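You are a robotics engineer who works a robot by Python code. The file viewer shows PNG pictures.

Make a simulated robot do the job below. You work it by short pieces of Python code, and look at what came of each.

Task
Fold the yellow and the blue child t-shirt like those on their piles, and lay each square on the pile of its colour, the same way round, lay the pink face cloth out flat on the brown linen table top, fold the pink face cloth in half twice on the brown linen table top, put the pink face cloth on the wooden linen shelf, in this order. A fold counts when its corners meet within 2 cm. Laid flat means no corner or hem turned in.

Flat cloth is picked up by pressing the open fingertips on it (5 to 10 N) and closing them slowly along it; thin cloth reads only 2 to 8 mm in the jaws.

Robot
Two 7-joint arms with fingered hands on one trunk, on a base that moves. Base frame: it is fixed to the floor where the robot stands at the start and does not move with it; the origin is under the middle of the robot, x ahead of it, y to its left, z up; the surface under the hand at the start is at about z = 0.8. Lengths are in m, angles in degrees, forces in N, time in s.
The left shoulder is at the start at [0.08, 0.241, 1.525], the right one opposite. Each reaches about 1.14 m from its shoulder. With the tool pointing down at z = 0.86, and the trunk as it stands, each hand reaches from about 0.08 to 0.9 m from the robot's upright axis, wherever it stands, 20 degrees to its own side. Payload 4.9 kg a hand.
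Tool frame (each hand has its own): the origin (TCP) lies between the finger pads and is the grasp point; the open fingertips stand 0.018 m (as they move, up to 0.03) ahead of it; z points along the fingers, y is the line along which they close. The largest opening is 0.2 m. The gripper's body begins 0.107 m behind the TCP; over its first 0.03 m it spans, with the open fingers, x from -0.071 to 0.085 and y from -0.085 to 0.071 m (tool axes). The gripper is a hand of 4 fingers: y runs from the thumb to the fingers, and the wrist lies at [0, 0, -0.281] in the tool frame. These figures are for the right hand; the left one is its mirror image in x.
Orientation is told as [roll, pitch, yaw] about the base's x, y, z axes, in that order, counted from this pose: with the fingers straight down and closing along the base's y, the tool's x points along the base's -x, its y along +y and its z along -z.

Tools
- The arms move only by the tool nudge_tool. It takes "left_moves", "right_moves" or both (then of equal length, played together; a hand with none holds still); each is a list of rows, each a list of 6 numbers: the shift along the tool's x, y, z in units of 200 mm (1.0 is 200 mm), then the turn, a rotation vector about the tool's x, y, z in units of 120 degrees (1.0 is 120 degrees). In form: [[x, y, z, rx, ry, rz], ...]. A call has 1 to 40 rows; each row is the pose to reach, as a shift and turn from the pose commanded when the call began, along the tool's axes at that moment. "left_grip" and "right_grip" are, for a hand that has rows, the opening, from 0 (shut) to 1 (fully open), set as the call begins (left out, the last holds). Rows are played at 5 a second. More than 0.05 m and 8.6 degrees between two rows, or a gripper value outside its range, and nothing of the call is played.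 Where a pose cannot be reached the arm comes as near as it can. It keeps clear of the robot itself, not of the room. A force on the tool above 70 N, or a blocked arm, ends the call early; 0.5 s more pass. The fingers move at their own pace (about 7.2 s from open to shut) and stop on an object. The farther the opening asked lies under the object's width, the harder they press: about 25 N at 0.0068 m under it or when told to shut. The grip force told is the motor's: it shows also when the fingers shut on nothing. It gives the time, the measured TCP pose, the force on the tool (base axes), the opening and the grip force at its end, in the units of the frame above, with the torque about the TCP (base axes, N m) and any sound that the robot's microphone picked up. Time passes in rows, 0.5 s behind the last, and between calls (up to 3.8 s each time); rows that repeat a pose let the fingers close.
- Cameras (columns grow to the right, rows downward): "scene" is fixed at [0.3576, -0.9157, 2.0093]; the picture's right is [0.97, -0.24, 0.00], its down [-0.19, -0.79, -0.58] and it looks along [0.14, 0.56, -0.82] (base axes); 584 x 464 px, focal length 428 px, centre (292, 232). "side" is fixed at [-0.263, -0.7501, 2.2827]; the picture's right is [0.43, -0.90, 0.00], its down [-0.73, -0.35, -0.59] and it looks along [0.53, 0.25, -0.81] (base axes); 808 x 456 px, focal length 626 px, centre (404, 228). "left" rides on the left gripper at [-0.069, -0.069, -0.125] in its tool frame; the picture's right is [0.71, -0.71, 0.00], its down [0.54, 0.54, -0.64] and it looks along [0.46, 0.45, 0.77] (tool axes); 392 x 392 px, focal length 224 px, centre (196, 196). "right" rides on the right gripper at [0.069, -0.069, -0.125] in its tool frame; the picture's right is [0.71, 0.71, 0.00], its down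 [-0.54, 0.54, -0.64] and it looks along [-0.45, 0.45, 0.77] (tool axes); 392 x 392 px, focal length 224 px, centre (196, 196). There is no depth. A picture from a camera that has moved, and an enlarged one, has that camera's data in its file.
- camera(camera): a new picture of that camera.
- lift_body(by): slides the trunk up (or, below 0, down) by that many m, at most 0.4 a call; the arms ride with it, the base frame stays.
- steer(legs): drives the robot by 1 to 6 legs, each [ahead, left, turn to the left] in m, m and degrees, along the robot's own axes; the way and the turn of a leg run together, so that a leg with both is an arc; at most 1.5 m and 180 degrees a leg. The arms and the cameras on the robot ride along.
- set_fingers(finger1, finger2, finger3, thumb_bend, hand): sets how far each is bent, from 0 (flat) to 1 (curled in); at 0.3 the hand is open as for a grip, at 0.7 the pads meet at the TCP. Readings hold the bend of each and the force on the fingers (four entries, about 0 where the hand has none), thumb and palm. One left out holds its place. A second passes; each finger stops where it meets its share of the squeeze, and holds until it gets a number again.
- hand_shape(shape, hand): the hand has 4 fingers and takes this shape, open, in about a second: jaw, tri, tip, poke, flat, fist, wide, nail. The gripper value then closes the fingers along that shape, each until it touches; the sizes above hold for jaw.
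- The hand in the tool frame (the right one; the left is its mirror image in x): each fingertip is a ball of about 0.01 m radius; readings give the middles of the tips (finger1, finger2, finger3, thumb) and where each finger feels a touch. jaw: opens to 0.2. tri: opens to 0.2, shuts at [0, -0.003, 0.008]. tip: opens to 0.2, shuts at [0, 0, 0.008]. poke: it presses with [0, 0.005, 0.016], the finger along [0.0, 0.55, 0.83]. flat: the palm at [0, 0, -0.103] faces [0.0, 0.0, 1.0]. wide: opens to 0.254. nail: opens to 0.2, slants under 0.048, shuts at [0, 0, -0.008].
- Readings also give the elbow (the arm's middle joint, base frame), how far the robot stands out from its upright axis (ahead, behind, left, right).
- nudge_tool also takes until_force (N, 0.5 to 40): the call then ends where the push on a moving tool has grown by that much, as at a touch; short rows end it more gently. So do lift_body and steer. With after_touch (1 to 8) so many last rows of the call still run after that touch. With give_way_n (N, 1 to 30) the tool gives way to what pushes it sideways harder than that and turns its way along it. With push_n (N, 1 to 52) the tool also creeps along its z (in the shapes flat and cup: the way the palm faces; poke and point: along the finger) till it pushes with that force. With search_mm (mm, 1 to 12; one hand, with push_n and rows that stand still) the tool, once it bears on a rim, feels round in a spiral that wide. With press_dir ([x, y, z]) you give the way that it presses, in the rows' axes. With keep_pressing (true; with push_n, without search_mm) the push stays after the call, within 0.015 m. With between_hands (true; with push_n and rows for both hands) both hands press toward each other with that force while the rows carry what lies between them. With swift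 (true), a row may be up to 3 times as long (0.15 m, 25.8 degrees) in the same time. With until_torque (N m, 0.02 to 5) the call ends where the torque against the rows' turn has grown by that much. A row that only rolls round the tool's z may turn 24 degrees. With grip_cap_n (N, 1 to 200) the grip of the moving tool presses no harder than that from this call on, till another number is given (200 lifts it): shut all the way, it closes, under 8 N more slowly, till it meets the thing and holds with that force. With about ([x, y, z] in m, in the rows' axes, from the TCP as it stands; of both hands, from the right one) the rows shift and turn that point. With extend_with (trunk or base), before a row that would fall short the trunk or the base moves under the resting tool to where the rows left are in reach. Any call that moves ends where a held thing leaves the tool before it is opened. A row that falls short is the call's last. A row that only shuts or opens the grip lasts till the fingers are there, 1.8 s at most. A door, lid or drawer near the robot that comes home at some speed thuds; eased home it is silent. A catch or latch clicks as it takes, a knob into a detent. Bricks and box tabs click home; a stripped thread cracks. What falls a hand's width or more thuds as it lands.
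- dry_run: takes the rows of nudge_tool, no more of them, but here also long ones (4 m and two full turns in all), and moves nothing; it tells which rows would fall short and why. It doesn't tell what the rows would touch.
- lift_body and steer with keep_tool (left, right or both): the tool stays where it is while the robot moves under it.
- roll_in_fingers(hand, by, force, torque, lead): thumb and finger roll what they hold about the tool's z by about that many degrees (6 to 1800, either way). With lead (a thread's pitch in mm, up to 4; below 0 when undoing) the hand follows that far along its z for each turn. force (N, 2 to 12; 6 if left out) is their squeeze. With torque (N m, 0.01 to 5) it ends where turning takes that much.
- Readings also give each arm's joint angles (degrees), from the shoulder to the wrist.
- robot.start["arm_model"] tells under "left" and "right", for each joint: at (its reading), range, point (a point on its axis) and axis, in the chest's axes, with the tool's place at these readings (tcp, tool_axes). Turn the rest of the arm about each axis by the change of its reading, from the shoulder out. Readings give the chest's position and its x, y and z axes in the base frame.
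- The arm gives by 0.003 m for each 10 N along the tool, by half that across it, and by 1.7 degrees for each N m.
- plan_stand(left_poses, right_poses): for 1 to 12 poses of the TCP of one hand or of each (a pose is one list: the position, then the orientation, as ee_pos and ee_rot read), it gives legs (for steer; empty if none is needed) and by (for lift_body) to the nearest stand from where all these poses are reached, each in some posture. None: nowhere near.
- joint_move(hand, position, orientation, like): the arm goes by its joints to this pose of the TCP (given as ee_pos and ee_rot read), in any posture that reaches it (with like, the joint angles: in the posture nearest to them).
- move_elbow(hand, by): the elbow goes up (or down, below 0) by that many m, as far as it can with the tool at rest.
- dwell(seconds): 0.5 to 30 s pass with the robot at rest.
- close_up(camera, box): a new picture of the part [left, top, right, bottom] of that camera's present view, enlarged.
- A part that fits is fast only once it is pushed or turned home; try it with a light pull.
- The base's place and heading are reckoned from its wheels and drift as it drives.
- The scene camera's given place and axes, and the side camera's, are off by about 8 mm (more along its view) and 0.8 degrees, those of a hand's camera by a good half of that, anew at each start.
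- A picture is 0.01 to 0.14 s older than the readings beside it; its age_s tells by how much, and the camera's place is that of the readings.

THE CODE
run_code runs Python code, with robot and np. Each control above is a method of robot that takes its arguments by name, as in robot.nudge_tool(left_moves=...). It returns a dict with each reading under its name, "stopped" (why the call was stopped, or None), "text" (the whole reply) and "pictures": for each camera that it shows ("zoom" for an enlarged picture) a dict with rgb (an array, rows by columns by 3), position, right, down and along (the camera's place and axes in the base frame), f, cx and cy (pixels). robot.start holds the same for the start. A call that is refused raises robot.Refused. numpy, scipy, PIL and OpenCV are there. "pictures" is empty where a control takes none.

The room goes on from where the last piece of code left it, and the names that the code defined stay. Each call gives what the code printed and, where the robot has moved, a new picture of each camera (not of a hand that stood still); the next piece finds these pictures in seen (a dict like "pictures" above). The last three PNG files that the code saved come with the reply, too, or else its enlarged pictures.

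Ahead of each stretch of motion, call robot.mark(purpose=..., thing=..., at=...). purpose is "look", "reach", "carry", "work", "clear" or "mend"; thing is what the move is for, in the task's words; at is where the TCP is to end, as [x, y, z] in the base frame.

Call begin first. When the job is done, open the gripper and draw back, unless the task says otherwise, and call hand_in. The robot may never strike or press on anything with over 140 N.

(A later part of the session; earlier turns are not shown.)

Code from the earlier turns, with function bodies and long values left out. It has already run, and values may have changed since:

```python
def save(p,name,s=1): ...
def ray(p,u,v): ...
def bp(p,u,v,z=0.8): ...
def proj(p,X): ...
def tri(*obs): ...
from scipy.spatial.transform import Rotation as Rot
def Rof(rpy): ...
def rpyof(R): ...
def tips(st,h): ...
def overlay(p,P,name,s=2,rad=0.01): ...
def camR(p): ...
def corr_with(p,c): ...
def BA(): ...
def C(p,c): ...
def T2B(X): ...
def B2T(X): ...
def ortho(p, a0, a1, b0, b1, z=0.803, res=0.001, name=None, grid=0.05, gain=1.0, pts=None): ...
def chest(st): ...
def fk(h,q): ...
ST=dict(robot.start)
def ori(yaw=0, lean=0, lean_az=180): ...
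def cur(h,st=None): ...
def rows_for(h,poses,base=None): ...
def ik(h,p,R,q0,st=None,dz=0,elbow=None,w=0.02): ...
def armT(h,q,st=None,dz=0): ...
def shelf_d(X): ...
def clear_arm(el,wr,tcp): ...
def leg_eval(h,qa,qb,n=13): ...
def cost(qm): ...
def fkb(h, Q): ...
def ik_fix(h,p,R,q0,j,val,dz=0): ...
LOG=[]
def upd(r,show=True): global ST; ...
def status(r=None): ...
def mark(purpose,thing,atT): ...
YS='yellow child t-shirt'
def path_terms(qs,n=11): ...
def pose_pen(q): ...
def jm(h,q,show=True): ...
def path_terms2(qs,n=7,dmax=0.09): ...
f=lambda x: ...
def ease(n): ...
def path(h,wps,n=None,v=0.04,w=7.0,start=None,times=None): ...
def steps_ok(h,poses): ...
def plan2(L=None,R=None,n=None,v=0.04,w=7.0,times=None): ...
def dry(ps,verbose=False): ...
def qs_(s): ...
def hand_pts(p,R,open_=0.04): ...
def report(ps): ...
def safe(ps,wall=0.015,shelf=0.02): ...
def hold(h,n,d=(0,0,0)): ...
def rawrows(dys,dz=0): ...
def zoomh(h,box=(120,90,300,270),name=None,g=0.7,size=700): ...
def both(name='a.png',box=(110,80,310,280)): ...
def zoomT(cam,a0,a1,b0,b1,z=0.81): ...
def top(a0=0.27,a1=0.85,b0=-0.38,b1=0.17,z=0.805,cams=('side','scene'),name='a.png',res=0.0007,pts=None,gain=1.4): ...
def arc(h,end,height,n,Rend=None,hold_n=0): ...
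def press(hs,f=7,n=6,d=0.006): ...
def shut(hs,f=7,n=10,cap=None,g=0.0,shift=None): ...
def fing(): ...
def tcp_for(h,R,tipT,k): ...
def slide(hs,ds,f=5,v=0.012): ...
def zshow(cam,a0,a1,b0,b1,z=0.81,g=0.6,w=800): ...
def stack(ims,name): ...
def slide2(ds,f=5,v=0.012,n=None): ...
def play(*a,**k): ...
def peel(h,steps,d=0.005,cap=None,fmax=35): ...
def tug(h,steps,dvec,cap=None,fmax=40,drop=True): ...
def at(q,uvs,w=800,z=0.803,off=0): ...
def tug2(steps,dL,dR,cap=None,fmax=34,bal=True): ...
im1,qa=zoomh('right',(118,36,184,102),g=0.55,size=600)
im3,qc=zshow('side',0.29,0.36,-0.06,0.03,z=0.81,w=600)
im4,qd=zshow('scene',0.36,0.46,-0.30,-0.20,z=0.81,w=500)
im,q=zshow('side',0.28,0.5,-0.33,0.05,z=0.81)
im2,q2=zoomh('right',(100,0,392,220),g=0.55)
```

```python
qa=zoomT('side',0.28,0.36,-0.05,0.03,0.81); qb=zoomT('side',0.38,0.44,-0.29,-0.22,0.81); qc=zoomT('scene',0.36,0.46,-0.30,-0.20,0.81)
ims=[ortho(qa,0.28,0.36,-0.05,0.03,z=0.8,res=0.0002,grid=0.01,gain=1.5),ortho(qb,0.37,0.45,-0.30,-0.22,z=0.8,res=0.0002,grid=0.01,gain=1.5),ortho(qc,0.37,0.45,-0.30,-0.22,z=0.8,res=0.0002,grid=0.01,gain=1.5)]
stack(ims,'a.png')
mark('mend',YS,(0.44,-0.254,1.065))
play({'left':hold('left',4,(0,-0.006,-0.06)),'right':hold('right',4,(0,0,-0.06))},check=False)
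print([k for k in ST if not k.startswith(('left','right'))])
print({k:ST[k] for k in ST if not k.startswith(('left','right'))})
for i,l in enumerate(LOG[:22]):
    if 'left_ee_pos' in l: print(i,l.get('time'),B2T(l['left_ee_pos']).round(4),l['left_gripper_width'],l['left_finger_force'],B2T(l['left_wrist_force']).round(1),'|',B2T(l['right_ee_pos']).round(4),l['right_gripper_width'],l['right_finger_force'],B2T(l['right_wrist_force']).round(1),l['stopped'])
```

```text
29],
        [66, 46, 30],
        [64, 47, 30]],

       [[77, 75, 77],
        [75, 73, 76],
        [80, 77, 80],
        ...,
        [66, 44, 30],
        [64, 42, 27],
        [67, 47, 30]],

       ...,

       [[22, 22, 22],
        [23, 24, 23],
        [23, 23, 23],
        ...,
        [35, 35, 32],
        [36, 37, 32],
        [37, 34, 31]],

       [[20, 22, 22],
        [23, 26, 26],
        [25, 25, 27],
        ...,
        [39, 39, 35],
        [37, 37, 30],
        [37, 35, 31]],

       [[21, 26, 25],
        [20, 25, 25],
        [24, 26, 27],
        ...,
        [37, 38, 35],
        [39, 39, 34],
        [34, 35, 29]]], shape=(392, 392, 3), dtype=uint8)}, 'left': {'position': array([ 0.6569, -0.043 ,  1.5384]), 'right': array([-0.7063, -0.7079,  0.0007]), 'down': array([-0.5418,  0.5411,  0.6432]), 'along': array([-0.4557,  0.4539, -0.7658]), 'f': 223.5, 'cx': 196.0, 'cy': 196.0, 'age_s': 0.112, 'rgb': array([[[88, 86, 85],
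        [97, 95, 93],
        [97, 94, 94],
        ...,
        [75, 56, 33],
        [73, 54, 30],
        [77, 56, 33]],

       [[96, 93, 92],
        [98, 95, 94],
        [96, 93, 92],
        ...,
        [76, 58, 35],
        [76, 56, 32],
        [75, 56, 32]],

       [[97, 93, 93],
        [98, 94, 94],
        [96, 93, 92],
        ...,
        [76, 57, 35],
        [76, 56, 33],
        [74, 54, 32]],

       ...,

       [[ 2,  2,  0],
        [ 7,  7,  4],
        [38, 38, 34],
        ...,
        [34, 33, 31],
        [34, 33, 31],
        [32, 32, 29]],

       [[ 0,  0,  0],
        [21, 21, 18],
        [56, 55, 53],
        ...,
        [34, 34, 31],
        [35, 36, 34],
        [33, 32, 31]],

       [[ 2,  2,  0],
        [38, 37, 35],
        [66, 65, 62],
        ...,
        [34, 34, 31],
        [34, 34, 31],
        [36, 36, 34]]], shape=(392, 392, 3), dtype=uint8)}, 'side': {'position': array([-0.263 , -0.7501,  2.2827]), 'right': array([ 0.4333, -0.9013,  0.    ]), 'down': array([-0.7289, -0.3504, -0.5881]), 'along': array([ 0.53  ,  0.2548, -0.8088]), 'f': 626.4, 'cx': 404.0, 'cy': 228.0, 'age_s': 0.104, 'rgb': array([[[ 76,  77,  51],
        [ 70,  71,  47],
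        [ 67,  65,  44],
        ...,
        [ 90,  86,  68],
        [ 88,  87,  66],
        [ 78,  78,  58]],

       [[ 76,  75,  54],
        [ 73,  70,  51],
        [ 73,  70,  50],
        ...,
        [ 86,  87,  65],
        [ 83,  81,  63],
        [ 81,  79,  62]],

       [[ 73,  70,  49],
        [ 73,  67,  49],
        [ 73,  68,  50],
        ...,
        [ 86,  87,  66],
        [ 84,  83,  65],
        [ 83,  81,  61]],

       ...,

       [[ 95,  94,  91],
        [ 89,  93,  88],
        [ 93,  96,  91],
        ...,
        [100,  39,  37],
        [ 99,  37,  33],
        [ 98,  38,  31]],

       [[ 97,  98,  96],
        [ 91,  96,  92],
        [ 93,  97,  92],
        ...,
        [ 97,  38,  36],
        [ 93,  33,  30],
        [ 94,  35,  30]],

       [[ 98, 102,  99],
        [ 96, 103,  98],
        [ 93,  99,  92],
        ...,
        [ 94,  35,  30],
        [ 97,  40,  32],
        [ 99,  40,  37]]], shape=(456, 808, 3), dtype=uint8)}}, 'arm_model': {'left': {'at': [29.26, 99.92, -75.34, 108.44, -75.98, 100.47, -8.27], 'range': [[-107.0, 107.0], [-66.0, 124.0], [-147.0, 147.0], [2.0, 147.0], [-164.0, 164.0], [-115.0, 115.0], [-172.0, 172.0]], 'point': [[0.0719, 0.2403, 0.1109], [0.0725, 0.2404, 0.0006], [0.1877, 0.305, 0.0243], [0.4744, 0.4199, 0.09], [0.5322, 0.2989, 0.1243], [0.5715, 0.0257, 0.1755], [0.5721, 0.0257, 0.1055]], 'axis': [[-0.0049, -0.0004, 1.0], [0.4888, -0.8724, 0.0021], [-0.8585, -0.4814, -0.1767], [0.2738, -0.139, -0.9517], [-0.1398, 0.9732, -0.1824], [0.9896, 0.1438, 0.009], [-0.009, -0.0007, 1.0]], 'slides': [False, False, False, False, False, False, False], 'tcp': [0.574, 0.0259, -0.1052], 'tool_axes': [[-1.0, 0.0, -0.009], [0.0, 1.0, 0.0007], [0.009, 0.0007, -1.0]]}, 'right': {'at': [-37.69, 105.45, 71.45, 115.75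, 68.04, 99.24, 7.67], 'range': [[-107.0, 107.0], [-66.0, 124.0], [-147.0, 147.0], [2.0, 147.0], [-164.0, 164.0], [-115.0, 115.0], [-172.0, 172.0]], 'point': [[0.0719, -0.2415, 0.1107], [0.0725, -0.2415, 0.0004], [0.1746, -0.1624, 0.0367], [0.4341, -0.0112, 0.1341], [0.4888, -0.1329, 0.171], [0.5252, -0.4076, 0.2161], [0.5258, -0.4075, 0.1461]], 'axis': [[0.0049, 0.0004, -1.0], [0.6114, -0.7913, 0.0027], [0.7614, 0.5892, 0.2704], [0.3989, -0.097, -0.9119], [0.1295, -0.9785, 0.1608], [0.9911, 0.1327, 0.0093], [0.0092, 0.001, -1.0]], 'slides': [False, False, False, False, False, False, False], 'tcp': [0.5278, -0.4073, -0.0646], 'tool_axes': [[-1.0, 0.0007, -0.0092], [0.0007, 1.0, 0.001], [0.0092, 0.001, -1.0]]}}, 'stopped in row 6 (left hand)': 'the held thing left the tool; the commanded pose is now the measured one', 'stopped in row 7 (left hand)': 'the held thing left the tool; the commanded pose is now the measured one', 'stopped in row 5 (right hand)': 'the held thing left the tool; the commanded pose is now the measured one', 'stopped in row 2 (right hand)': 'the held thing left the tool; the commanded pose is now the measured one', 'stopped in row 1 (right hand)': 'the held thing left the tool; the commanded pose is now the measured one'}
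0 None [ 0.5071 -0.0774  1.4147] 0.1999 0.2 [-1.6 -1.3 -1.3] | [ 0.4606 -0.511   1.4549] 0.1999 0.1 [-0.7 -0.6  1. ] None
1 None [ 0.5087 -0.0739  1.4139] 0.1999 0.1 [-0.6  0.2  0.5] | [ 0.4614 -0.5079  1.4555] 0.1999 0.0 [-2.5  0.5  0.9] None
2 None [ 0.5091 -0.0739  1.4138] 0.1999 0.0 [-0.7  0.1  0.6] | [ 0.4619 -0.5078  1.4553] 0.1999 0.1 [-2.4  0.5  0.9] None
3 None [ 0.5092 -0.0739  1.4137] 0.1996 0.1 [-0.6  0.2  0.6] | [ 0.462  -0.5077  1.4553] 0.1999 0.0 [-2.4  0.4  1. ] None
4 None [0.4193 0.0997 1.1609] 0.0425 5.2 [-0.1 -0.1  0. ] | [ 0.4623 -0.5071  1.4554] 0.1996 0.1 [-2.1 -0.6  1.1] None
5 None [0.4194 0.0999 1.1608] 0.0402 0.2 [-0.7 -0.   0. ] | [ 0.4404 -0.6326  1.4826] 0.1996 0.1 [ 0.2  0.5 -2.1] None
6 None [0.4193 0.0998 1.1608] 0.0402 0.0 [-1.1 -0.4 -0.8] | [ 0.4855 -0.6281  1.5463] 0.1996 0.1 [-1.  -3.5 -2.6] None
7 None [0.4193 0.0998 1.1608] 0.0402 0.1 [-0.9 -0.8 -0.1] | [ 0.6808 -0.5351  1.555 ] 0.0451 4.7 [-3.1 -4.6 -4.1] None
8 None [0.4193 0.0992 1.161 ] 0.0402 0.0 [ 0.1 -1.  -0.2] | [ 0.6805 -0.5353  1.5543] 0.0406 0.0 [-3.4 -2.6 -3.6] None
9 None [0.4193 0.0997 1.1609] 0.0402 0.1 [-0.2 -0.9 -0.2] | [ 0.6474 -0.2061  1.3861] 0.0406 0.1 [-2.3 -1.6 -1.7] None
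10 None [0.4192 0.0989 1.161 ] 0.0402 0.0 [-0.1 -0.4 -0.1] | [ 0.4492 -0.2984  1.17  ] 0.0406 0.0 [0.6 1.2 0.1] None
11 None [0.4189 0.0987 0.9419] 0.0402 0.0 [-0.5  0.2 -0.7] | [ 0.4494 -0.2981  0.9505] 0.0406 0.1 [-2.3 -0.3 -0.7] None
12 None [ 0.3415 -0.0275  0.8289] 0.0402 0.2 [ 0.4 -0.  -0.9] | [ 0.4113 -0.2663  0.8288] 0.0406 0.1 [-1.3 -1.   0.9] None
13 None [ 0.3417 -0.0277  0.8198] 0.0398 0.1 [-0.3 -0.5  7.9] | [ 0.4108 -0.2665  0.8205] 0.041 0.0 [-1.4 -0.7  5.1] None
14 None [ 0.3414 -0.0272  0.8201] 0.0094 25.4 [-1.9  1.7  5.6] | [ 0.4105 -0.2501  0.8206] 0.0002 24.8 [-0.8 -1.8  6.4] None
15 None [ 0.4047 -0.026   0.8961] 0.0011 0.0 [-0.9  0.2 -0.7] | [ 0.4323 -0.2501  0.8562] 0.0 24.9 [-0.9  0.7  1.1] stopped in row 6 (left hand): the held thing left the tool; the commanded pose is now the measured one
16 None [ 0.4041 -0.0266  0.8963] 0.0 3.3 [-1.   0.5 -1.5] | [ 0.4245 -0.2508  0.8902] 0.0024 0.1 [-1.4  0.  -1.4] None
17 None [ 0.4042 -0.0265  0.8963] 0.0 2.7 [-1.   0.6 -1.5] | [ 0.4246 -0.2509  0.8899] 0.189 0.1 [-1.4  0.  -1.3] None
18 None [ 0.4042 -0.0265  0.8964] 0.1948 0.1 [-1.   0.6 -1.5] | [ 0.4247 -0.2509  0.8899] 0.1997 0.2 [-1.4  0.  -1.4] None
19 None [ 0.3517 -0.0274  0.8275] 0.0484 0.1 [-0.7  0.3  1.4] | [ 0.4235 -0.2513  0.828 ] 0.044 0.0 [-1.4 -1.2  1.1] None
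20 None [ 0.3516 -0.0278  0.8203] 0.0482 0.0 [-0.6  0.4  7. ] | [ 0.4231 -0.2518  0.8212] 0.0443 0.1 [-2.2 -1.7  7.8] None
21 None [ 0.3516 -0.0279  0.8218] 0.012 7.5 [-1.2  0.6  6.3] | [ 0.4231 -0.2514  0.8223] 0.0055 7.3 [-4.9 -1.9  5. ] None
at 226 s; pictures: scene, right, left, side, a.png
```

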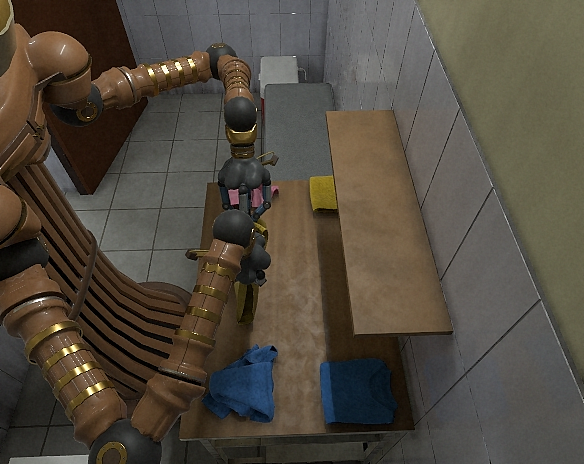

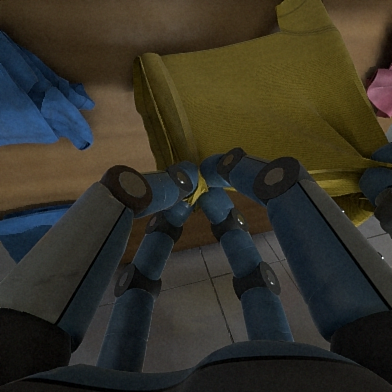

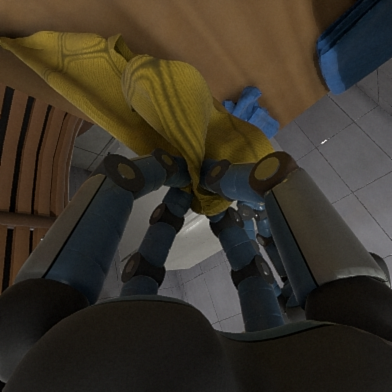

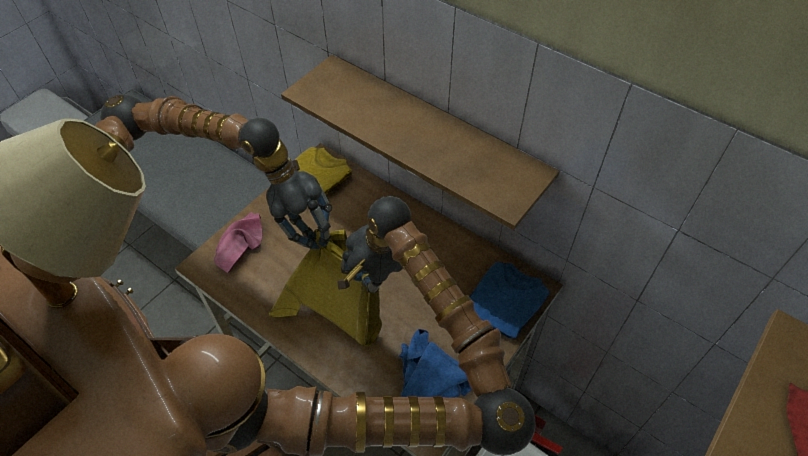

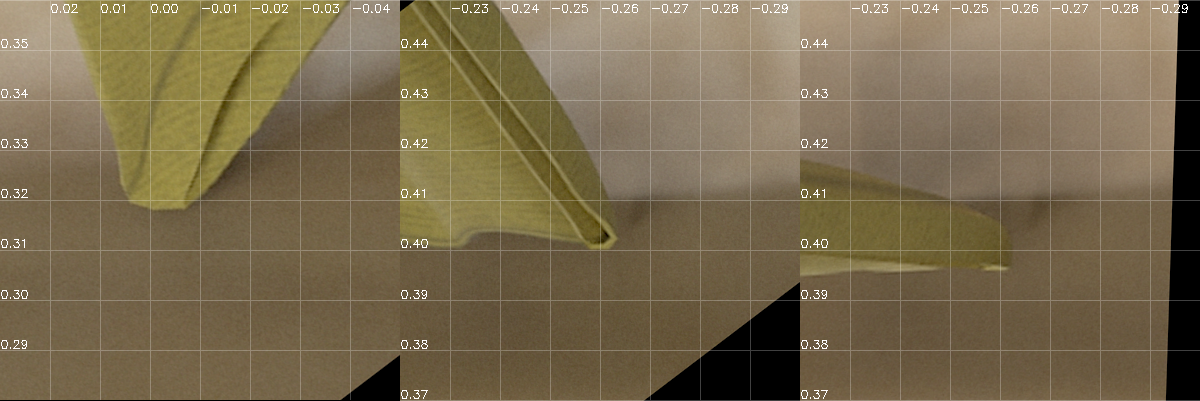

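```python
for k in list(ST):
    if k in('arm_model',) or k.startswith('stopped in'): continue
    s=str(ST[k])
    if len(s)<200 and not k.startswith(('left','right')): print(k,s)
status()
print(LOG[12]['left_ee_rot'],LOG[12]['right_ee_rot'],LOG[14]['left_fingertips'],LOG[14]['right_fingertips'])
```

```text
stopped None
t 225.6
trunk travel left (down, up) [-0.323, 0.517]
robot x, y, heading [-0.0971, -0.085, -11.8]
stands out [0.62, 0.3, 0.59, 0.68]
chest position [-0.0915, -0.0847, 1.3055]
chest axes [[0.9785, -0.2062, -0.0047], [0.2062, 0.9785, 0.0005], [0.0045, -0.0015, 1.0]]
  left [ 0.4444 -0.1105  1.0995] z [-0.01 -0.45 -0.89] y [-1.    0.01  0.  ] F [-1.9 -2.8 -6.4] w 0.0114 gf 25.1 q [ 43  81 -78 127 -87  78  84] el [0.36 0.41 1.25]
  right [ 0.4447 -0.2547  1.0744] z [-0.    0.26 -0.97] y [0.71 0.68 0.18] F [-1.9  2.3 -3. ] w 0.0028 gf 25.2 q [ 58  82 -79 130  95 -89  27] el [ 0.27 -0.69  1.25]
[-0.2, 0.0, 19.9] [-0.1, 0.3, -12.1] [[-0.1464, 0.0006, -0.0134], [0.0007, 0.0248, 0.0074], [0.1462, -0.0003, -0.013], [0.0008, -0.0016, 0.0078]] [[0.14, 0.0005, -0.0073], [0.0003, 0.0103, 0.0087], [-0.1395, 0.0002, -0.0071], [0.0006, -0.0097, 0.009]]
at 226 s; pictures: none, as the robot has not moved
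```

```python
mark('mend',YS,(0.17,-0.254,0.90))
upd(robot.steer(legs=[[-0.2,0,0]],keep_tool='both'))
print(ST['robot x, y, heading'],ST['stands out'])
A1=np.array([0.41,-0.257,0.8]); A2=np.array([0.325,0,0.8])
def swing(th,thR,k=1.0):
    out={}
    for h in('left','right'):
        p,R=cur(h); Q=Rot.from_euler('y',-th,degrees=True).as_matrix(); QR=Rot.from_euler('y',-thR,degrees=True).as_matrix()
        out[h]=(A1+k*Q@(p-A1),QR@R)
    return out
w=[swing(25,17,0.95),swing(50,34,0.95),swing(76,52,0.97)]
for x in w: print({h:x[h][0].round(3) for h in x})
ps=plan2(L=[x['left'] for x in w],R=[x['right'] for x in w],n=16)
print(dry(ps))
```

```text
t 230.1 stopped None {}
  left [ 0.4427 -0.1137  1.0999] z [-0.01 -0.45 -0.89] y [-1.    0.01  0.  ] F [-3.6 -1.  -6.5] w 0.0114 gf 24.7 q [ 32  83 -76  94 -83  80  60] el [0.2  0.34 1.26]
  right [ 0.4419 -0.257   1.0754] z [-0.    0.26 -0.97] y [0.71 0.68 0.18] F [-1.5  4.3 -2.1] w 0.0028 gf 25.0 q [ 43  84 -78  96  94 -90   8] el [ 0.15 -0.62  1.26]
[-0.2949, -0.0418, -12.2] [0.82, 0.3, 0.53, 0.6]
{'left': array([ 0.318, -0.121,  1.071]), 'right': array([ 0.327, -0.257,  1.05 ])}
{'left': array([ 0.212, -0.121,  1.007]), 'right': array([ 0.229, -0.257,  0.991])}
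{'left': array([ 0.135, -0.118,  0.901]), 'right': array([ 0.158, -0.257,  0.895])}
DRY left hand would fall short: row 10, 11, 12, 13, 14, 15, 16 (row 10: joint 4 at its end (1 is at the shoulder); short by 0.011 m and 2.0 degrees; the last pose is in reach with the trunk moved by 0.05 m; with extend_with the robot looks for a place from which the rows are in reach)
right hand would fall short: row 9, 10, 11, 12, 13, 14, 15, 16 (row 9: joint 4 at its end (1 is at the shoulder); short by 0.004 m and 1.0 degrees; the last pose is in reach with the trunk moved by 0.05 m; with extend_with the robot looks for a place from which the rows are in reach)
left fingertips at the last pose, as now bent (base frame): [[0.119, -0.137, 0.892], [0.106, -0.146, 0.885], [0.103, -0.159, 0.899], [0.119, -0.149, 0.907]]
right fingertips at the last pose, as now bent (base frame): [[0.102, -0.271, 0.882], [0.113, -0.276, 0.897], [0.114, -0.296, 0.896], [0.105, -0.289, 0.883]]
False
at 230 s; pictures: scene, right, side
```

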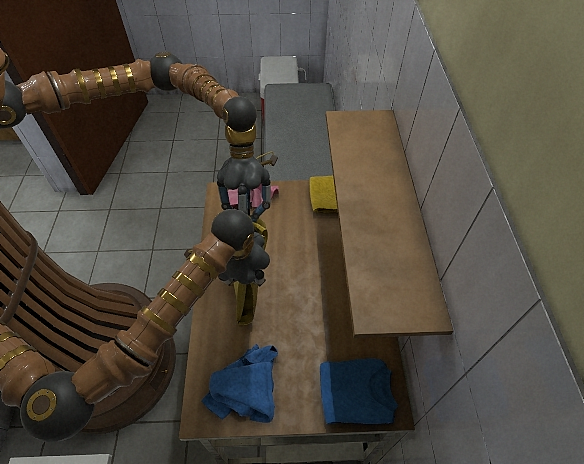

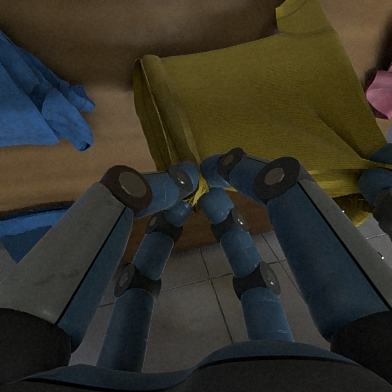

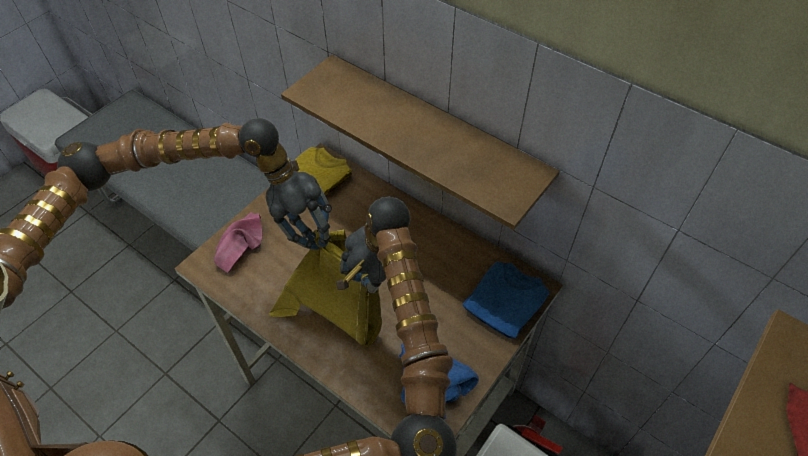

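```python
upd(robot.lift_body(by=0.2,keep_tool='both'))
w=[swing(25,17,0.95),swing(50,34,0.95),swing(76,52,0.97)]
ps=plan2(L=[x['left'] for x in w],R=[x['right'] for x in w],n=16)
play(ps)
im,q=zshow('side',0.1,0.5,-0.33,0.05,z=0.83)
im2,q2=zshow('scene',0.1,0.5,-0.33,0.05,z=0.83)
stack([im,im2],'a.png')
```

```text
t 237.3 stopped None {}
  left [ 0.4428 -0.115   1.097 ] z [-0.01 -0.46 -0.89] y [-1.    0.01  0.  ] F [-2.6 -0.2 -7.2] w 0.0114 gf 24.9 q [ 33  70 -88  90 -94  70  53] el [0.17 0.34 1.35]
  right [ 0.442  -0.2567  1.0736] z [-0.    0.26 -0.97] y [0.71 0.68 0.18] F [-1.2  3.7 -2.2] w 0.0028 gf 24.5 q [ 44  71 -90  93  81 -79   2] el [ 0.13 -0.61  1.36]
DRY left hand would fall short: row 10, 11, 12, 13, 14, 15, 16 (row 10: joint 5 at its end (1 is at the shoulder); short by 0.007 m and 1.0 degrees; another posture of the arm reaches the last pose; with extend_with the robot looks for a place from which the rows are in reach)
right hand would fall short: row 13, 14, 15, 16 (row 13: joint 3 at its end (1 is at the shoulder); short by 0.007 m and 1.0 degrees; another posture of the arm reaches the last pose; with extend_with the robot looks for a place from which the rows are in reach)
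left fingertips at the last pose, as now bent (base frame): [[0.122, -0.137, 0.895], [0.109, -0.147, 0.888], [0.106, -0.159, 0.901], [0.121, -0.149, 0.909]]
right fingertips at the last pose, as now bent (base frame): [[0.104, -0.271, 0.883], [0.115, -0.276, 0.899], [0.116, -0.296, 0.898], [0.106, -0.289, 0.885]]
Traceback (most recent call last):
  File "code100", line 5, in <module>
    play(ps)
    ~~~~^^^^
  File "code76", line 3, in play
    r=_play(*a,**k)
  File "code33", line 34, in play
    if check and not dry(part): raise RuntimeError('dry run falls short')
                                ^^^^^^^^^^^^^^^^^^^^^^^^^^^^^^^^^^^^^^^^^
RuntimeError: dry run falls short
at 237 s; pictures: scene, side
```

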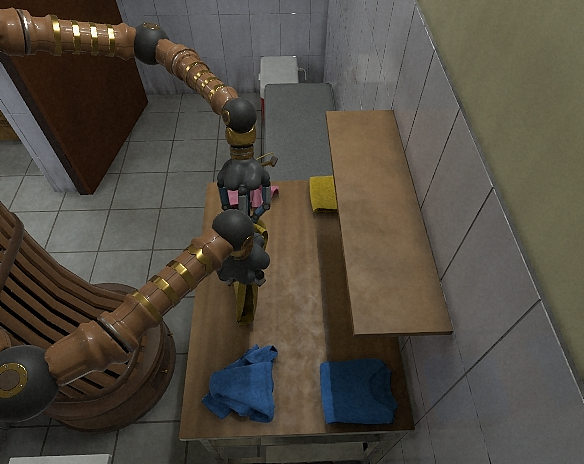

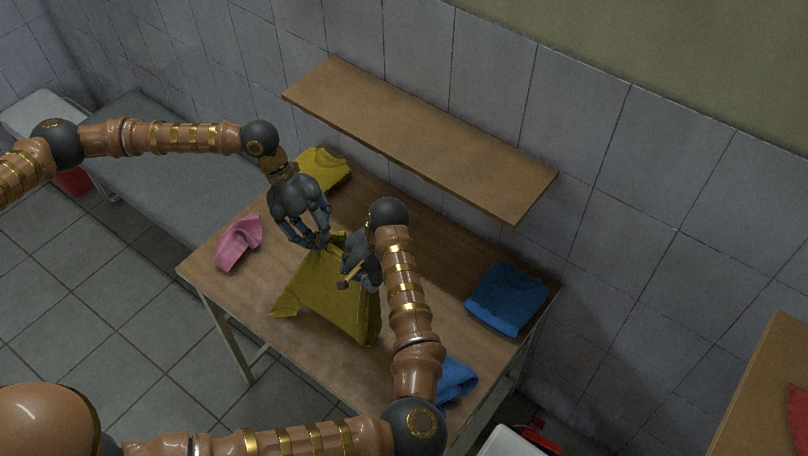

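```python
import io,contextlib
def qdry(ps):
    buf=io.StringIO()
    with contextlib.redirect_stdout(buf): ok=dry(ps)
    return ok,[l[:150] for l in buf.getvalue().split('\n') if 'short' in l]
def swing(th,thR,k=1.0,out_=0):
    o={}
    for h,s in(('left',1),('right',-1)):
        p,R=cur(h); Q=Rot.from_euler('y',-th,degrees=True).as_matrix(); QR=(Rot.from_euler('z',-s*out_,degrees=True)*Rot.from_euler('y',-thR,degrees=True)).as_matrix()
        o[h]=(A1+k*Q@(p-A1),QR@R)
    return o
for th,thR,o_ in[(76,25,0),(76,35,0),(76,45,15),(76,55,20),(76,55,30),(68,40,0),(68,45,10)]:
    w=[swing(th/3,thR/3,0.95,o_/3),swing(2*th/3,2*thR/3,0.95,2*o_/3),swing(th,thR,0.97,o_),swing(th,thR,1.25,o_)]
    ps=plan2(L=[x['left'] for x in w],R=[x['right'] for x in w],n=20)
    print(th,thR,o_,qdry(ps))
```

```text
76 25 0 (False, ['DRY left hand would fall short: row 16, 17, 18, 19, 20 (row 16: joint 3, 5 at its end (1 is at the shoulder); short by 0.02 m and 1.0 degrees; another', 'right hand would fall short: row 19, 20 (row 19: joint 3 at its end (1 is at the shoulder); short by 0.012 m and 0.0 degrees; another posture of the a'])
76 35 0 (False, ['DRY left hand would fall short: row 13, 14, 15, 16, 17, 18, 19, 20 (row 13: joint 5 at its end (1 is at the shoulder); short by 0.028 m and 2.0 degree', 'right hand would fall short: row 16, 17, 18, 19, 20 (row 16: joint 3 at its end (1 is at the shoulder); short by 0.012 m and 1.0 degrees; another post'])
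76 45 15 (False, ['DRY left hand would fall short: row 14, 15, 16, 17, 18, 19, 20 (row 14: joint 3, 5 at its end (1 is at the shoulder); short by 0.009 m and 1.0 degrees', 'right hand would fall short: row 15, 16, 17, 18, 19, 20 (row 15: joint 3 at its end (1 is at the shoulder); short by 0.01 m and 2.0 degrees; another p'])
76 55 20 (False, ['DRY left hand would fall short: row 14, 15, 16, 17, 18, 19, 20 (row 14: joint 3, 5 at its end (1 is at the shoulder); short by 0.024 m and 4.0 degrees', 'right hand would fall short: row 14, 15, 16, 17, 18, 19, 20 (row 14: joint 3 at its end (1 is at the shoulder); short by 0.009 m and 1.0 degrees; anot'])
76 55 30 (False, ['DRY left hand would fall short: row 16, 17, 18, 19, 20 (row 16: joint 3, 5 at its end (1 is at the shoulder); short by 0.02 m and 1.0 degrees; another'])
68 40 0 (False, ['DRY left hand would fall short: row 12, 13, 14, 15, 16, 17, 18, 19, 20 (row 12: joint 5 at its end (1 is at the shoulder); short by 0.008 m and 1.0 de', 'right hand would fall short: row 16, 17, 18, 19, 20 (row 16: joint 3 at its end (1 is at the shoulder); short by 0.015 m and 0.0 degrees; another post'])
68 45 10 (False, ['DRY left hand would fall short: row 14, 15, 16, 17, 18, 19, 20 (row 14: joint 1, 3, 5 at its end (1 is at the shoulder); short by 0.019 m and 3.0 degr', 'right hand would fall short: row 15, 16, 17, 18, 19, 20 (row 15: joint 3 at its end (1 is at the shoulder); short by 0.004 m and 1.0 degrees; another '])
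at 241 s; pictures: scene, side
```

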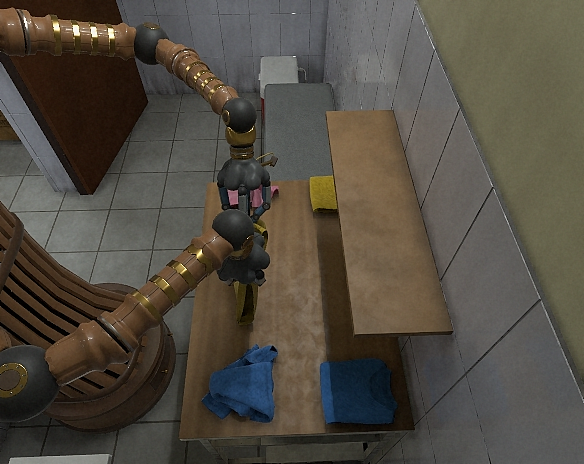

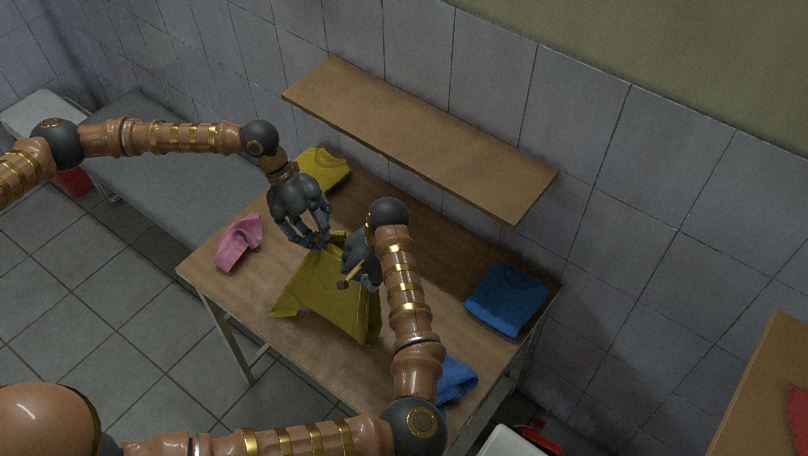

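```python
w=[swing(20,14,0.95),swing(40,27,0.94)]
play(plan2(L=[x['left'] for x in w],R=[x['right'] for x in w],n=9))
upd(robot.move_elbow(hand='left',by=-0.17),False); upd(robot.move_elbow(hand='right',by=-0.17))
for th,thR,o_ in[(36,25,0),(36,15,0),(36,25,15),(30,15,0)]:
    w=[swing(th/2,thR/2,1,o_/2),swing(th,thR,1.02,o_),swing(th,thR,1.3,o_)]
    ps=plan2(L=[x['left'] for x in w],R=[x['right'] for x in w],n=20)
    print(th,thR,o_,qdry(ps))
```

```text
t 248.1 stopped None {}
  left [ 0.2544 -0.1227  1.0364] z [ 0.4  -0.46 -0.8 ] y [-0.89  0.01 -0.45] F [-0.7 -1.3 -3.3] w 0.0115 gf 25.1 q [  54   57 -114  130 -151   64   79] el [0.05 0.41 1.25]
  right [ 0.2673 -0.2572  1.0183] z [ 0.43  0.26 -0.86] y [0.55 0.68 0.48] F [0.4 0.1 1.1] w 0.0028 gf 25.2 q [  73   61 -117  133   32  -68   21] el [-0.05 -0.7   1.27]
t 252.5 stopped None {}
  left [ 0.2544 -0.122   1.0366] z [ 0.4  -0.46 -0.8 ] y [-0.89  0.01 -0.45] F [-0.3 -0.5 -1.5] w 0.0115 gf 24.8 q [  76   21 -110  130 -156   83   41] el [-0.12  0.27  1.08]
  right [ 0.2671 -0.2568  1.0181] z [ 0.43  0.26 -0.86] y [0.55 0.68 0.48] F [ 0.8 -0.4 -1. ] w 0.0028 gf 24.9 q [  94   28 -114  133   26  -87  -13] el [-0.18 -0.54  1.1 ]
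36 25 0 (False, ['DRY left hand would fall short: row 5, 6, 7, 8, 9, 10, 11, 12, 13, 14, 15, 16, 17, 18, 19, 20 (row 5: joint 5 at its end (1 is at the shoulder); short', 'right hand would fall short: row 10, 11, 12, 13, 14, 15, 16, 17, 18, 19, 20 (row 10: joint 3 at its end (1 is at the shoulder); short by 0.013 m and 2'])
36 15 0 (False, ['DRY left hand would fall short: row 6, 7, 8, 9, 10, 11, 12, 13, 14, 15, 16, 17, 18, 19, 20 (row 6: joint 5 at its end (1 is at the shoulder); short by', 'right hand would fall short: row 12, 13, 14, 15, 16, 17, 18, 19, 20 (row 12: joint 3 at its end (1 is at the shoulder); short by 0.016 m and 1.0 degre'])
36 25 15 (False, ['DRY left hand would fall short: row 8, 9, 10, 11, 12, 13, 14, 15, 16, 17, 18, 19, 20 (row 8: joint 1, 3, 5 at its end (1 is at the shoulder); short by', 'right hand would fall short: row 11, 12, 13, 14, 15, 16, 17, 18, 19, 20 (row 11: joint 3 at its end (1 is at the shoulder); short by 0.015 m and 2.0 d'])
30 15 0 (False, ['DRY left hand would fall short: row 6, 7, 8, 9, 10, 11, 12, 13, 14, 15, 16, 17, 18, 19, 20 (row 6: joint 5 at its end (1 is at the shoulder); short by', 'right hand would fall short: row 12, 13, 14, 15, 16, 17, 18, 19, 20 (row 12: joint 3 at its end (1 is at the shoulder); short by 0.007 m and 1.0 degre'])
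at 253 s; pictures: scene, right, left, side
```

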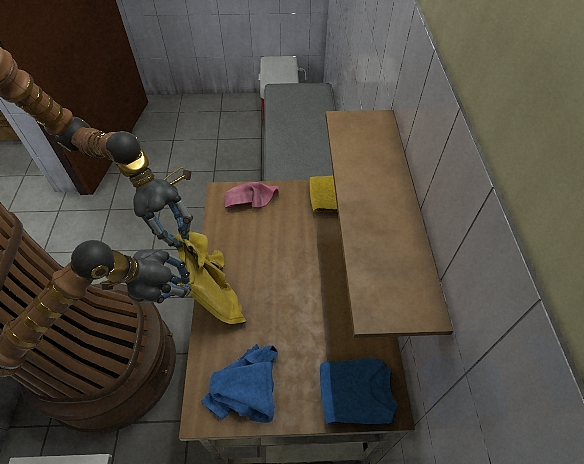

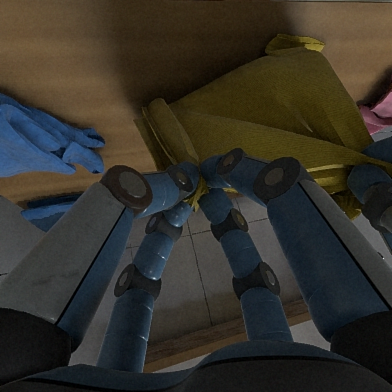

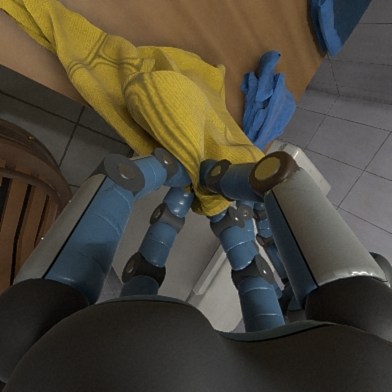

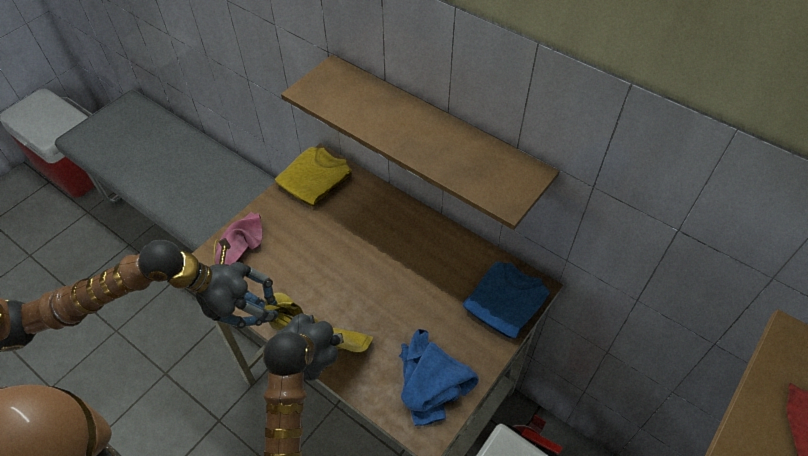

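```python
for th,thR,o_ in[(30,0,0),(30,-8,0),(30,0,15),(30,5,25),(24,0,10),(20,0,0),(30,10,35)]:
    w=[swing(th/2,thR/2,1,o_/2),swing(th,thR,1.02,o_),swing(th,thR,1.3,o_)]
    ps=plan2(L=[x['left'] for x in w],R=[x['right'] for x in w],n=20)
    ok,m=qdry(ps); print(th,thR,o_,ok,[x[x.find('row'):x.find('row')+7]+x[x.find('(row'):] for x in m])
```

```text
30 0 0 False ['row 12,(row 12: joint 1, 3, 5 at its end (1 is at the shoulder); short by 0.012 m and ']
30 -8 0 True []
30 0 15 True []
30 5 25 True []
24 0 10 True []
20 0 0 False ['row 13 (row 13: joint 5 at its end (1 is at the shoulder); short by 0.005 m and 0.0 degrees; another posture of the ar']
30 10 35 True []
at 253 s; pictures: scene, side
```

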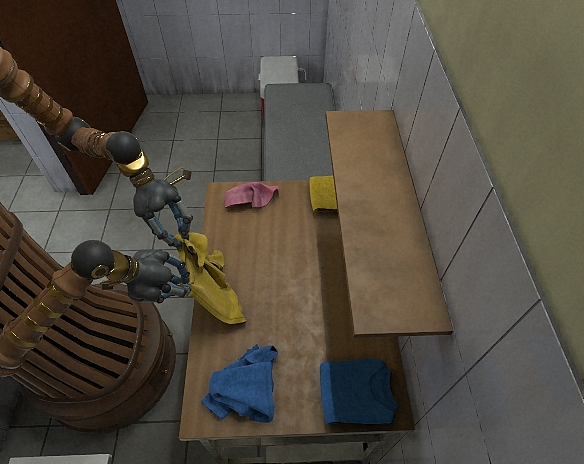

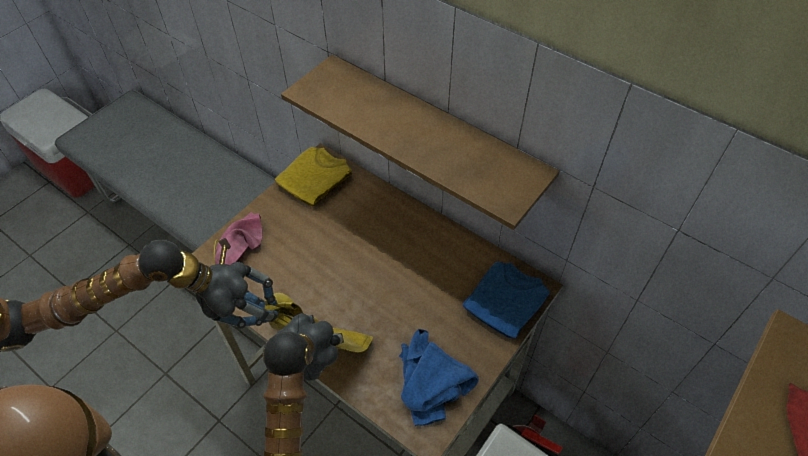

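```python
th,thR,o_=33,2,18
w=[swing(th/2,thR/2,1,o_/2),swing(th,thR,1.04,o_)]
play(plan2(L=[x['left'] for x in w],R=[x['right'] for x in w],n=9))
def rad(h,d): 
    v=cur(h)[0]-A1; return v/np.linalg.norm(v)*d
tug2(8,rad('left',0.009),rad('right',0.009),fmax=20)
def anch(name='a.png'):
    qb=zoomT('side',0.30,0.45,-0.32,-0.18,0.81); qc=zoomT('scene',0.30,0.45,-0.32,-0.18,0.81)
    stack([ortho(x,0.30,0.45,-0.32,-0.18,z=0.8,res=0.00025,grid=0.01,gain=1.5) for x in(qb,qc)],name)
anch()
```

```text
t 254.9 stopped None {}
  left [ 0.1392 -0.1169  0.9174] z [ 0.27 -0.56 -0.78] y [-0.83  0.28 -0.48] F [ 1.4 -1.  -1.8] w 0.0116 gf 24.7 q [  86   39 -138  127 -152   56   35] el [-0.15  0.4   1.14]
  right [ 0.1617 -0.2571  0.9092] z [ 0.36  0.39 -0.85] y [0.3  0.81 0.5 ] F [ 0.4  1.7 -1.3] w 0.0028 gf 25.1 q [  92   55 -138  130   27  -53   -8] el [-0.19 -0.69  1.22]
l [ 0.133 -0.113  0.921] [ 1.5 -2.8 -3. ] w0.0116 g26 | r [ 0.154 -0.256  0.913] [ 2.   2.6 -2. ] w0.0028 g24 None
l [ 0.125 -0.11   0.924] [ 1.3 -4.4 -2.5] w0.0116 g25 | r [ 0.146 -0.257  0.916] [ 4.4  3.2 -2.4] w0.0028 g25 None
l [ 0.119 -0.107  0.927] [ 4.5 -7.7 -4.5] w0.0116 g25 | r [ 0.139 -0.256  0.92 ] [ 5.9  5.6 -2.9] w0.0028 g25 None
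l [ 0.112 -0.104  0.931] [ 5.2 -8.6 -4.3] w0.0116 g25 | r [ 0.132 -0.255  0.923] [ 8.7  6.  -3.4] w0.0028 g25 None
l [ 0.105 -0.101  0.933] [  5.8 -10.1  -5.3] w0.0116 g25 | r [ 0.125 -0.255  0.926] [10.7  7.6 -4.5] w0.0028 g25 None
l [ 0.098 -0.098  0.936] [  9.  -14.2  -5.3] w0.0116 g25 | r [ 0.118 -0.255  0.929] [14.6  9.1 -5.9] w0.0028 g25 None
l [ 0.091 -0.095  0.94 ] [  9.7 -15.1  -6.8] w0.0114 g25 | r [ 0.111 -0.255  0.932] [16.8 10.1 -7.2] w0.0028 g25 None
at 259 s; pictures: scene, right, left, side, a.png
```

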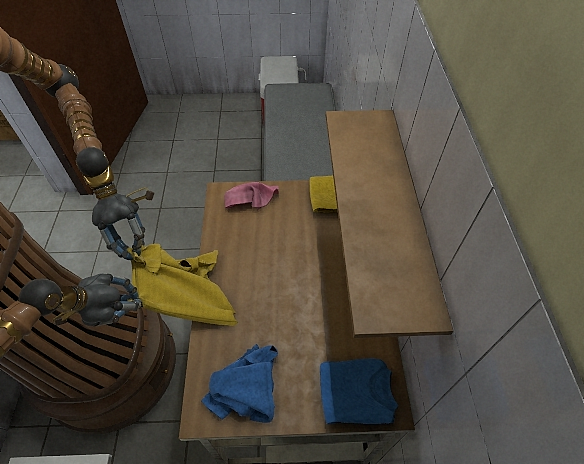

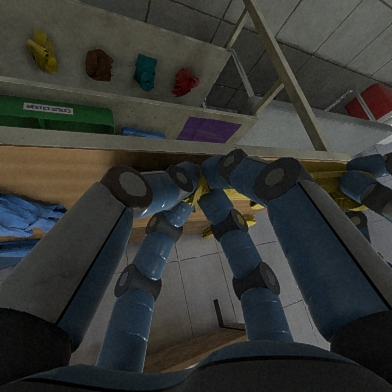

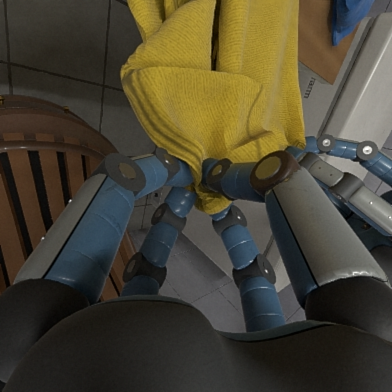

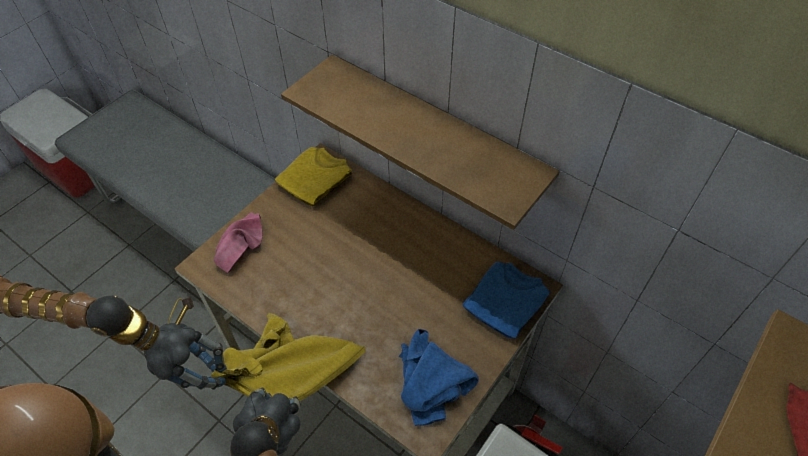

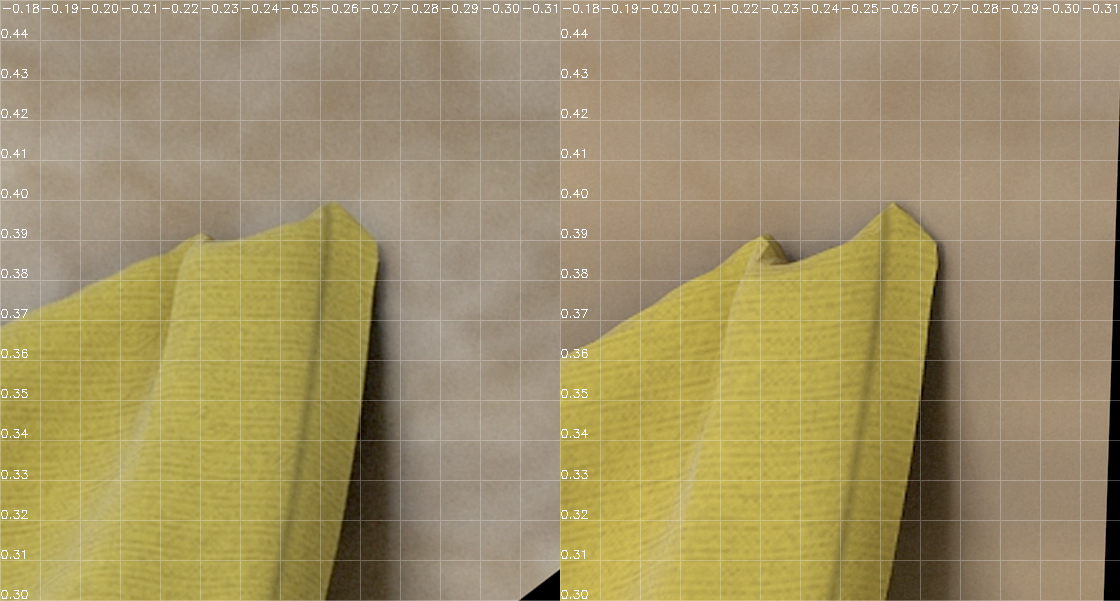

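```python
tug2(5,(-0.009,-0.002,0.001),(-0.006,0,0.001),fmax=27)
anch()
```

```text
l [ 0.082 -0.096  0.94 ] [ 10.7 -14.3  -7.1] w0.0114 g25 | r [ 0.106 -0.256  0.933] [19.3  9.9 -9.1] w0.0028 g25 None
l [ 0.075 -0.098  0.942] [ 11.  -14.   -6.9] w0.0114 g25 | r [ 0.104 -0.256  0.933] [19.1  8.6 -8.7] w0.0028 g25 None
l [ 0.067 -0.099  0.942] [ 12.2 -12.2  -7.5] w0.0114 g26 | r [ 0.101 -0.256  0.934] [20.5  7.9 -9.7] w0.0028 g25 None
l [ 0.064 -0.1    0.943] [ 12.3 -11.3  -8. ] w0.0114 g25 | r [ 0.099 -0.256  0.934] [ 20.9   7.7 -10.1] w0.0028 g25 None
l [ 0.062 -0.1    0.944] [ 12.7 -11.5  -6.9] w0.0114 g25 | r [ 0.098 -0.257  0.934] [20.7  7.1 -9.5] w0.0028 g25 None
at 263 s; pictures: scene, right, left, side, a.png
```

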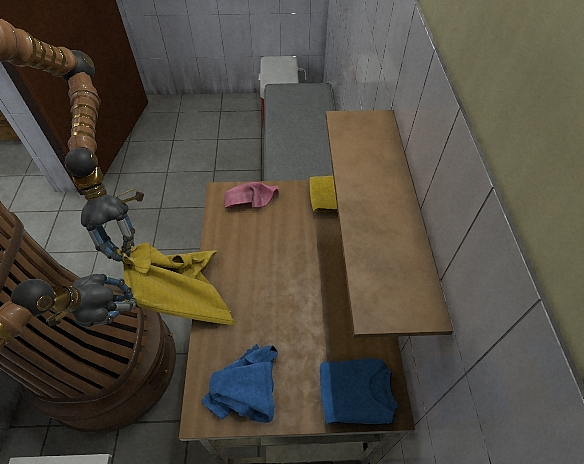

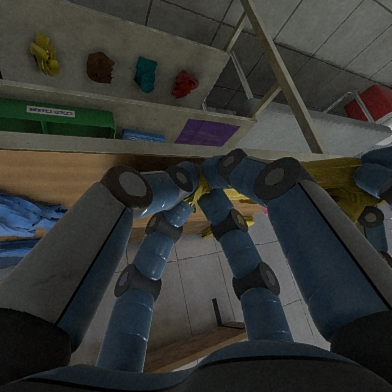

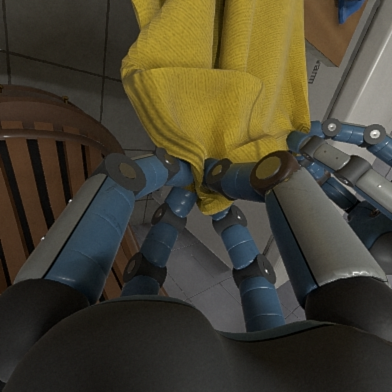

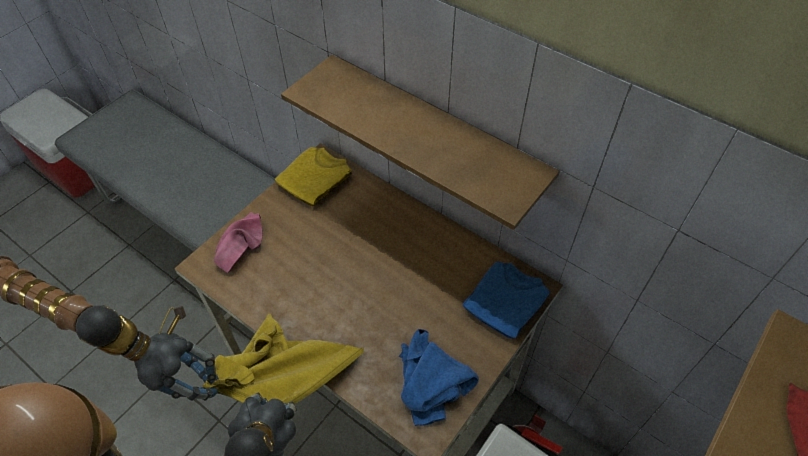

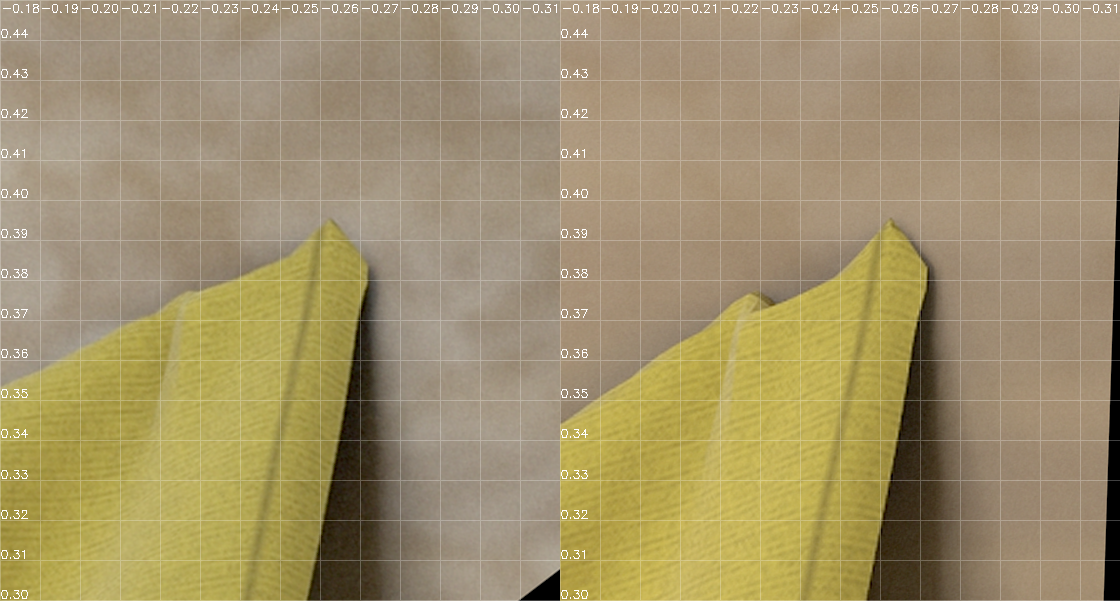

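```python
upd(robot.dwell(seconds=4))
anch()
qa=zoomT('side',0.24,0.38,-0.09,0.05,0.81); qb=zoomT('scene',0.24,0.38,-0.09,0.05,0.81)
stack([ortho(x,0.24,0.38,-0.09,0.05,z=0.8,res=0.00025,grid=0.01,gain=1.5) for x in(qa,qb)],'b.png')
sc=C(robot.camera(camera='scene')['pictures']['scene'],'scene')
print([B2T(bp(sc,u,v,0)).round(2) for u,v in[(88,193),(148,100),(50,185),(175,360),(100,428),(110,284)]])
```

```text
t 267.2 stopped None {}
  left [ 0.0616 -0.1006  0.9433] z [ 0.26 -0.56 -0.78] y [-0.83  0.28 -0.48] F [ 13.3 -11.5  -6.4] w 0.0114 gf 25.5 q [  80   52 -147  137 -165   53   56] el [-0.12  0.46  1.2 ]
  right [ 0.0977 -0.2567  0.9343] z [ 0.37  0.39 -0.84] y [0.3  0.81 0.5 ] F [20.3  7.1 -9.2] w 0.0028 gf 24.7 q [  98   60 -147  139   18  -53   -2] el [-0.23 -0.71  1.25]
[array([-0.66,  1.  ,  0.  ]), array([-0.44,  1.93,  0.  ]), array([-0.92,  1.08,  0.  ]), array([ 0.01, -0.08,  0.  ]), array([-0.27, -0.37,  0.  ]), array([-0.38,  0.35,  0.  ])]
at 267 s; pictures: scene, side, a.png, b.png
```

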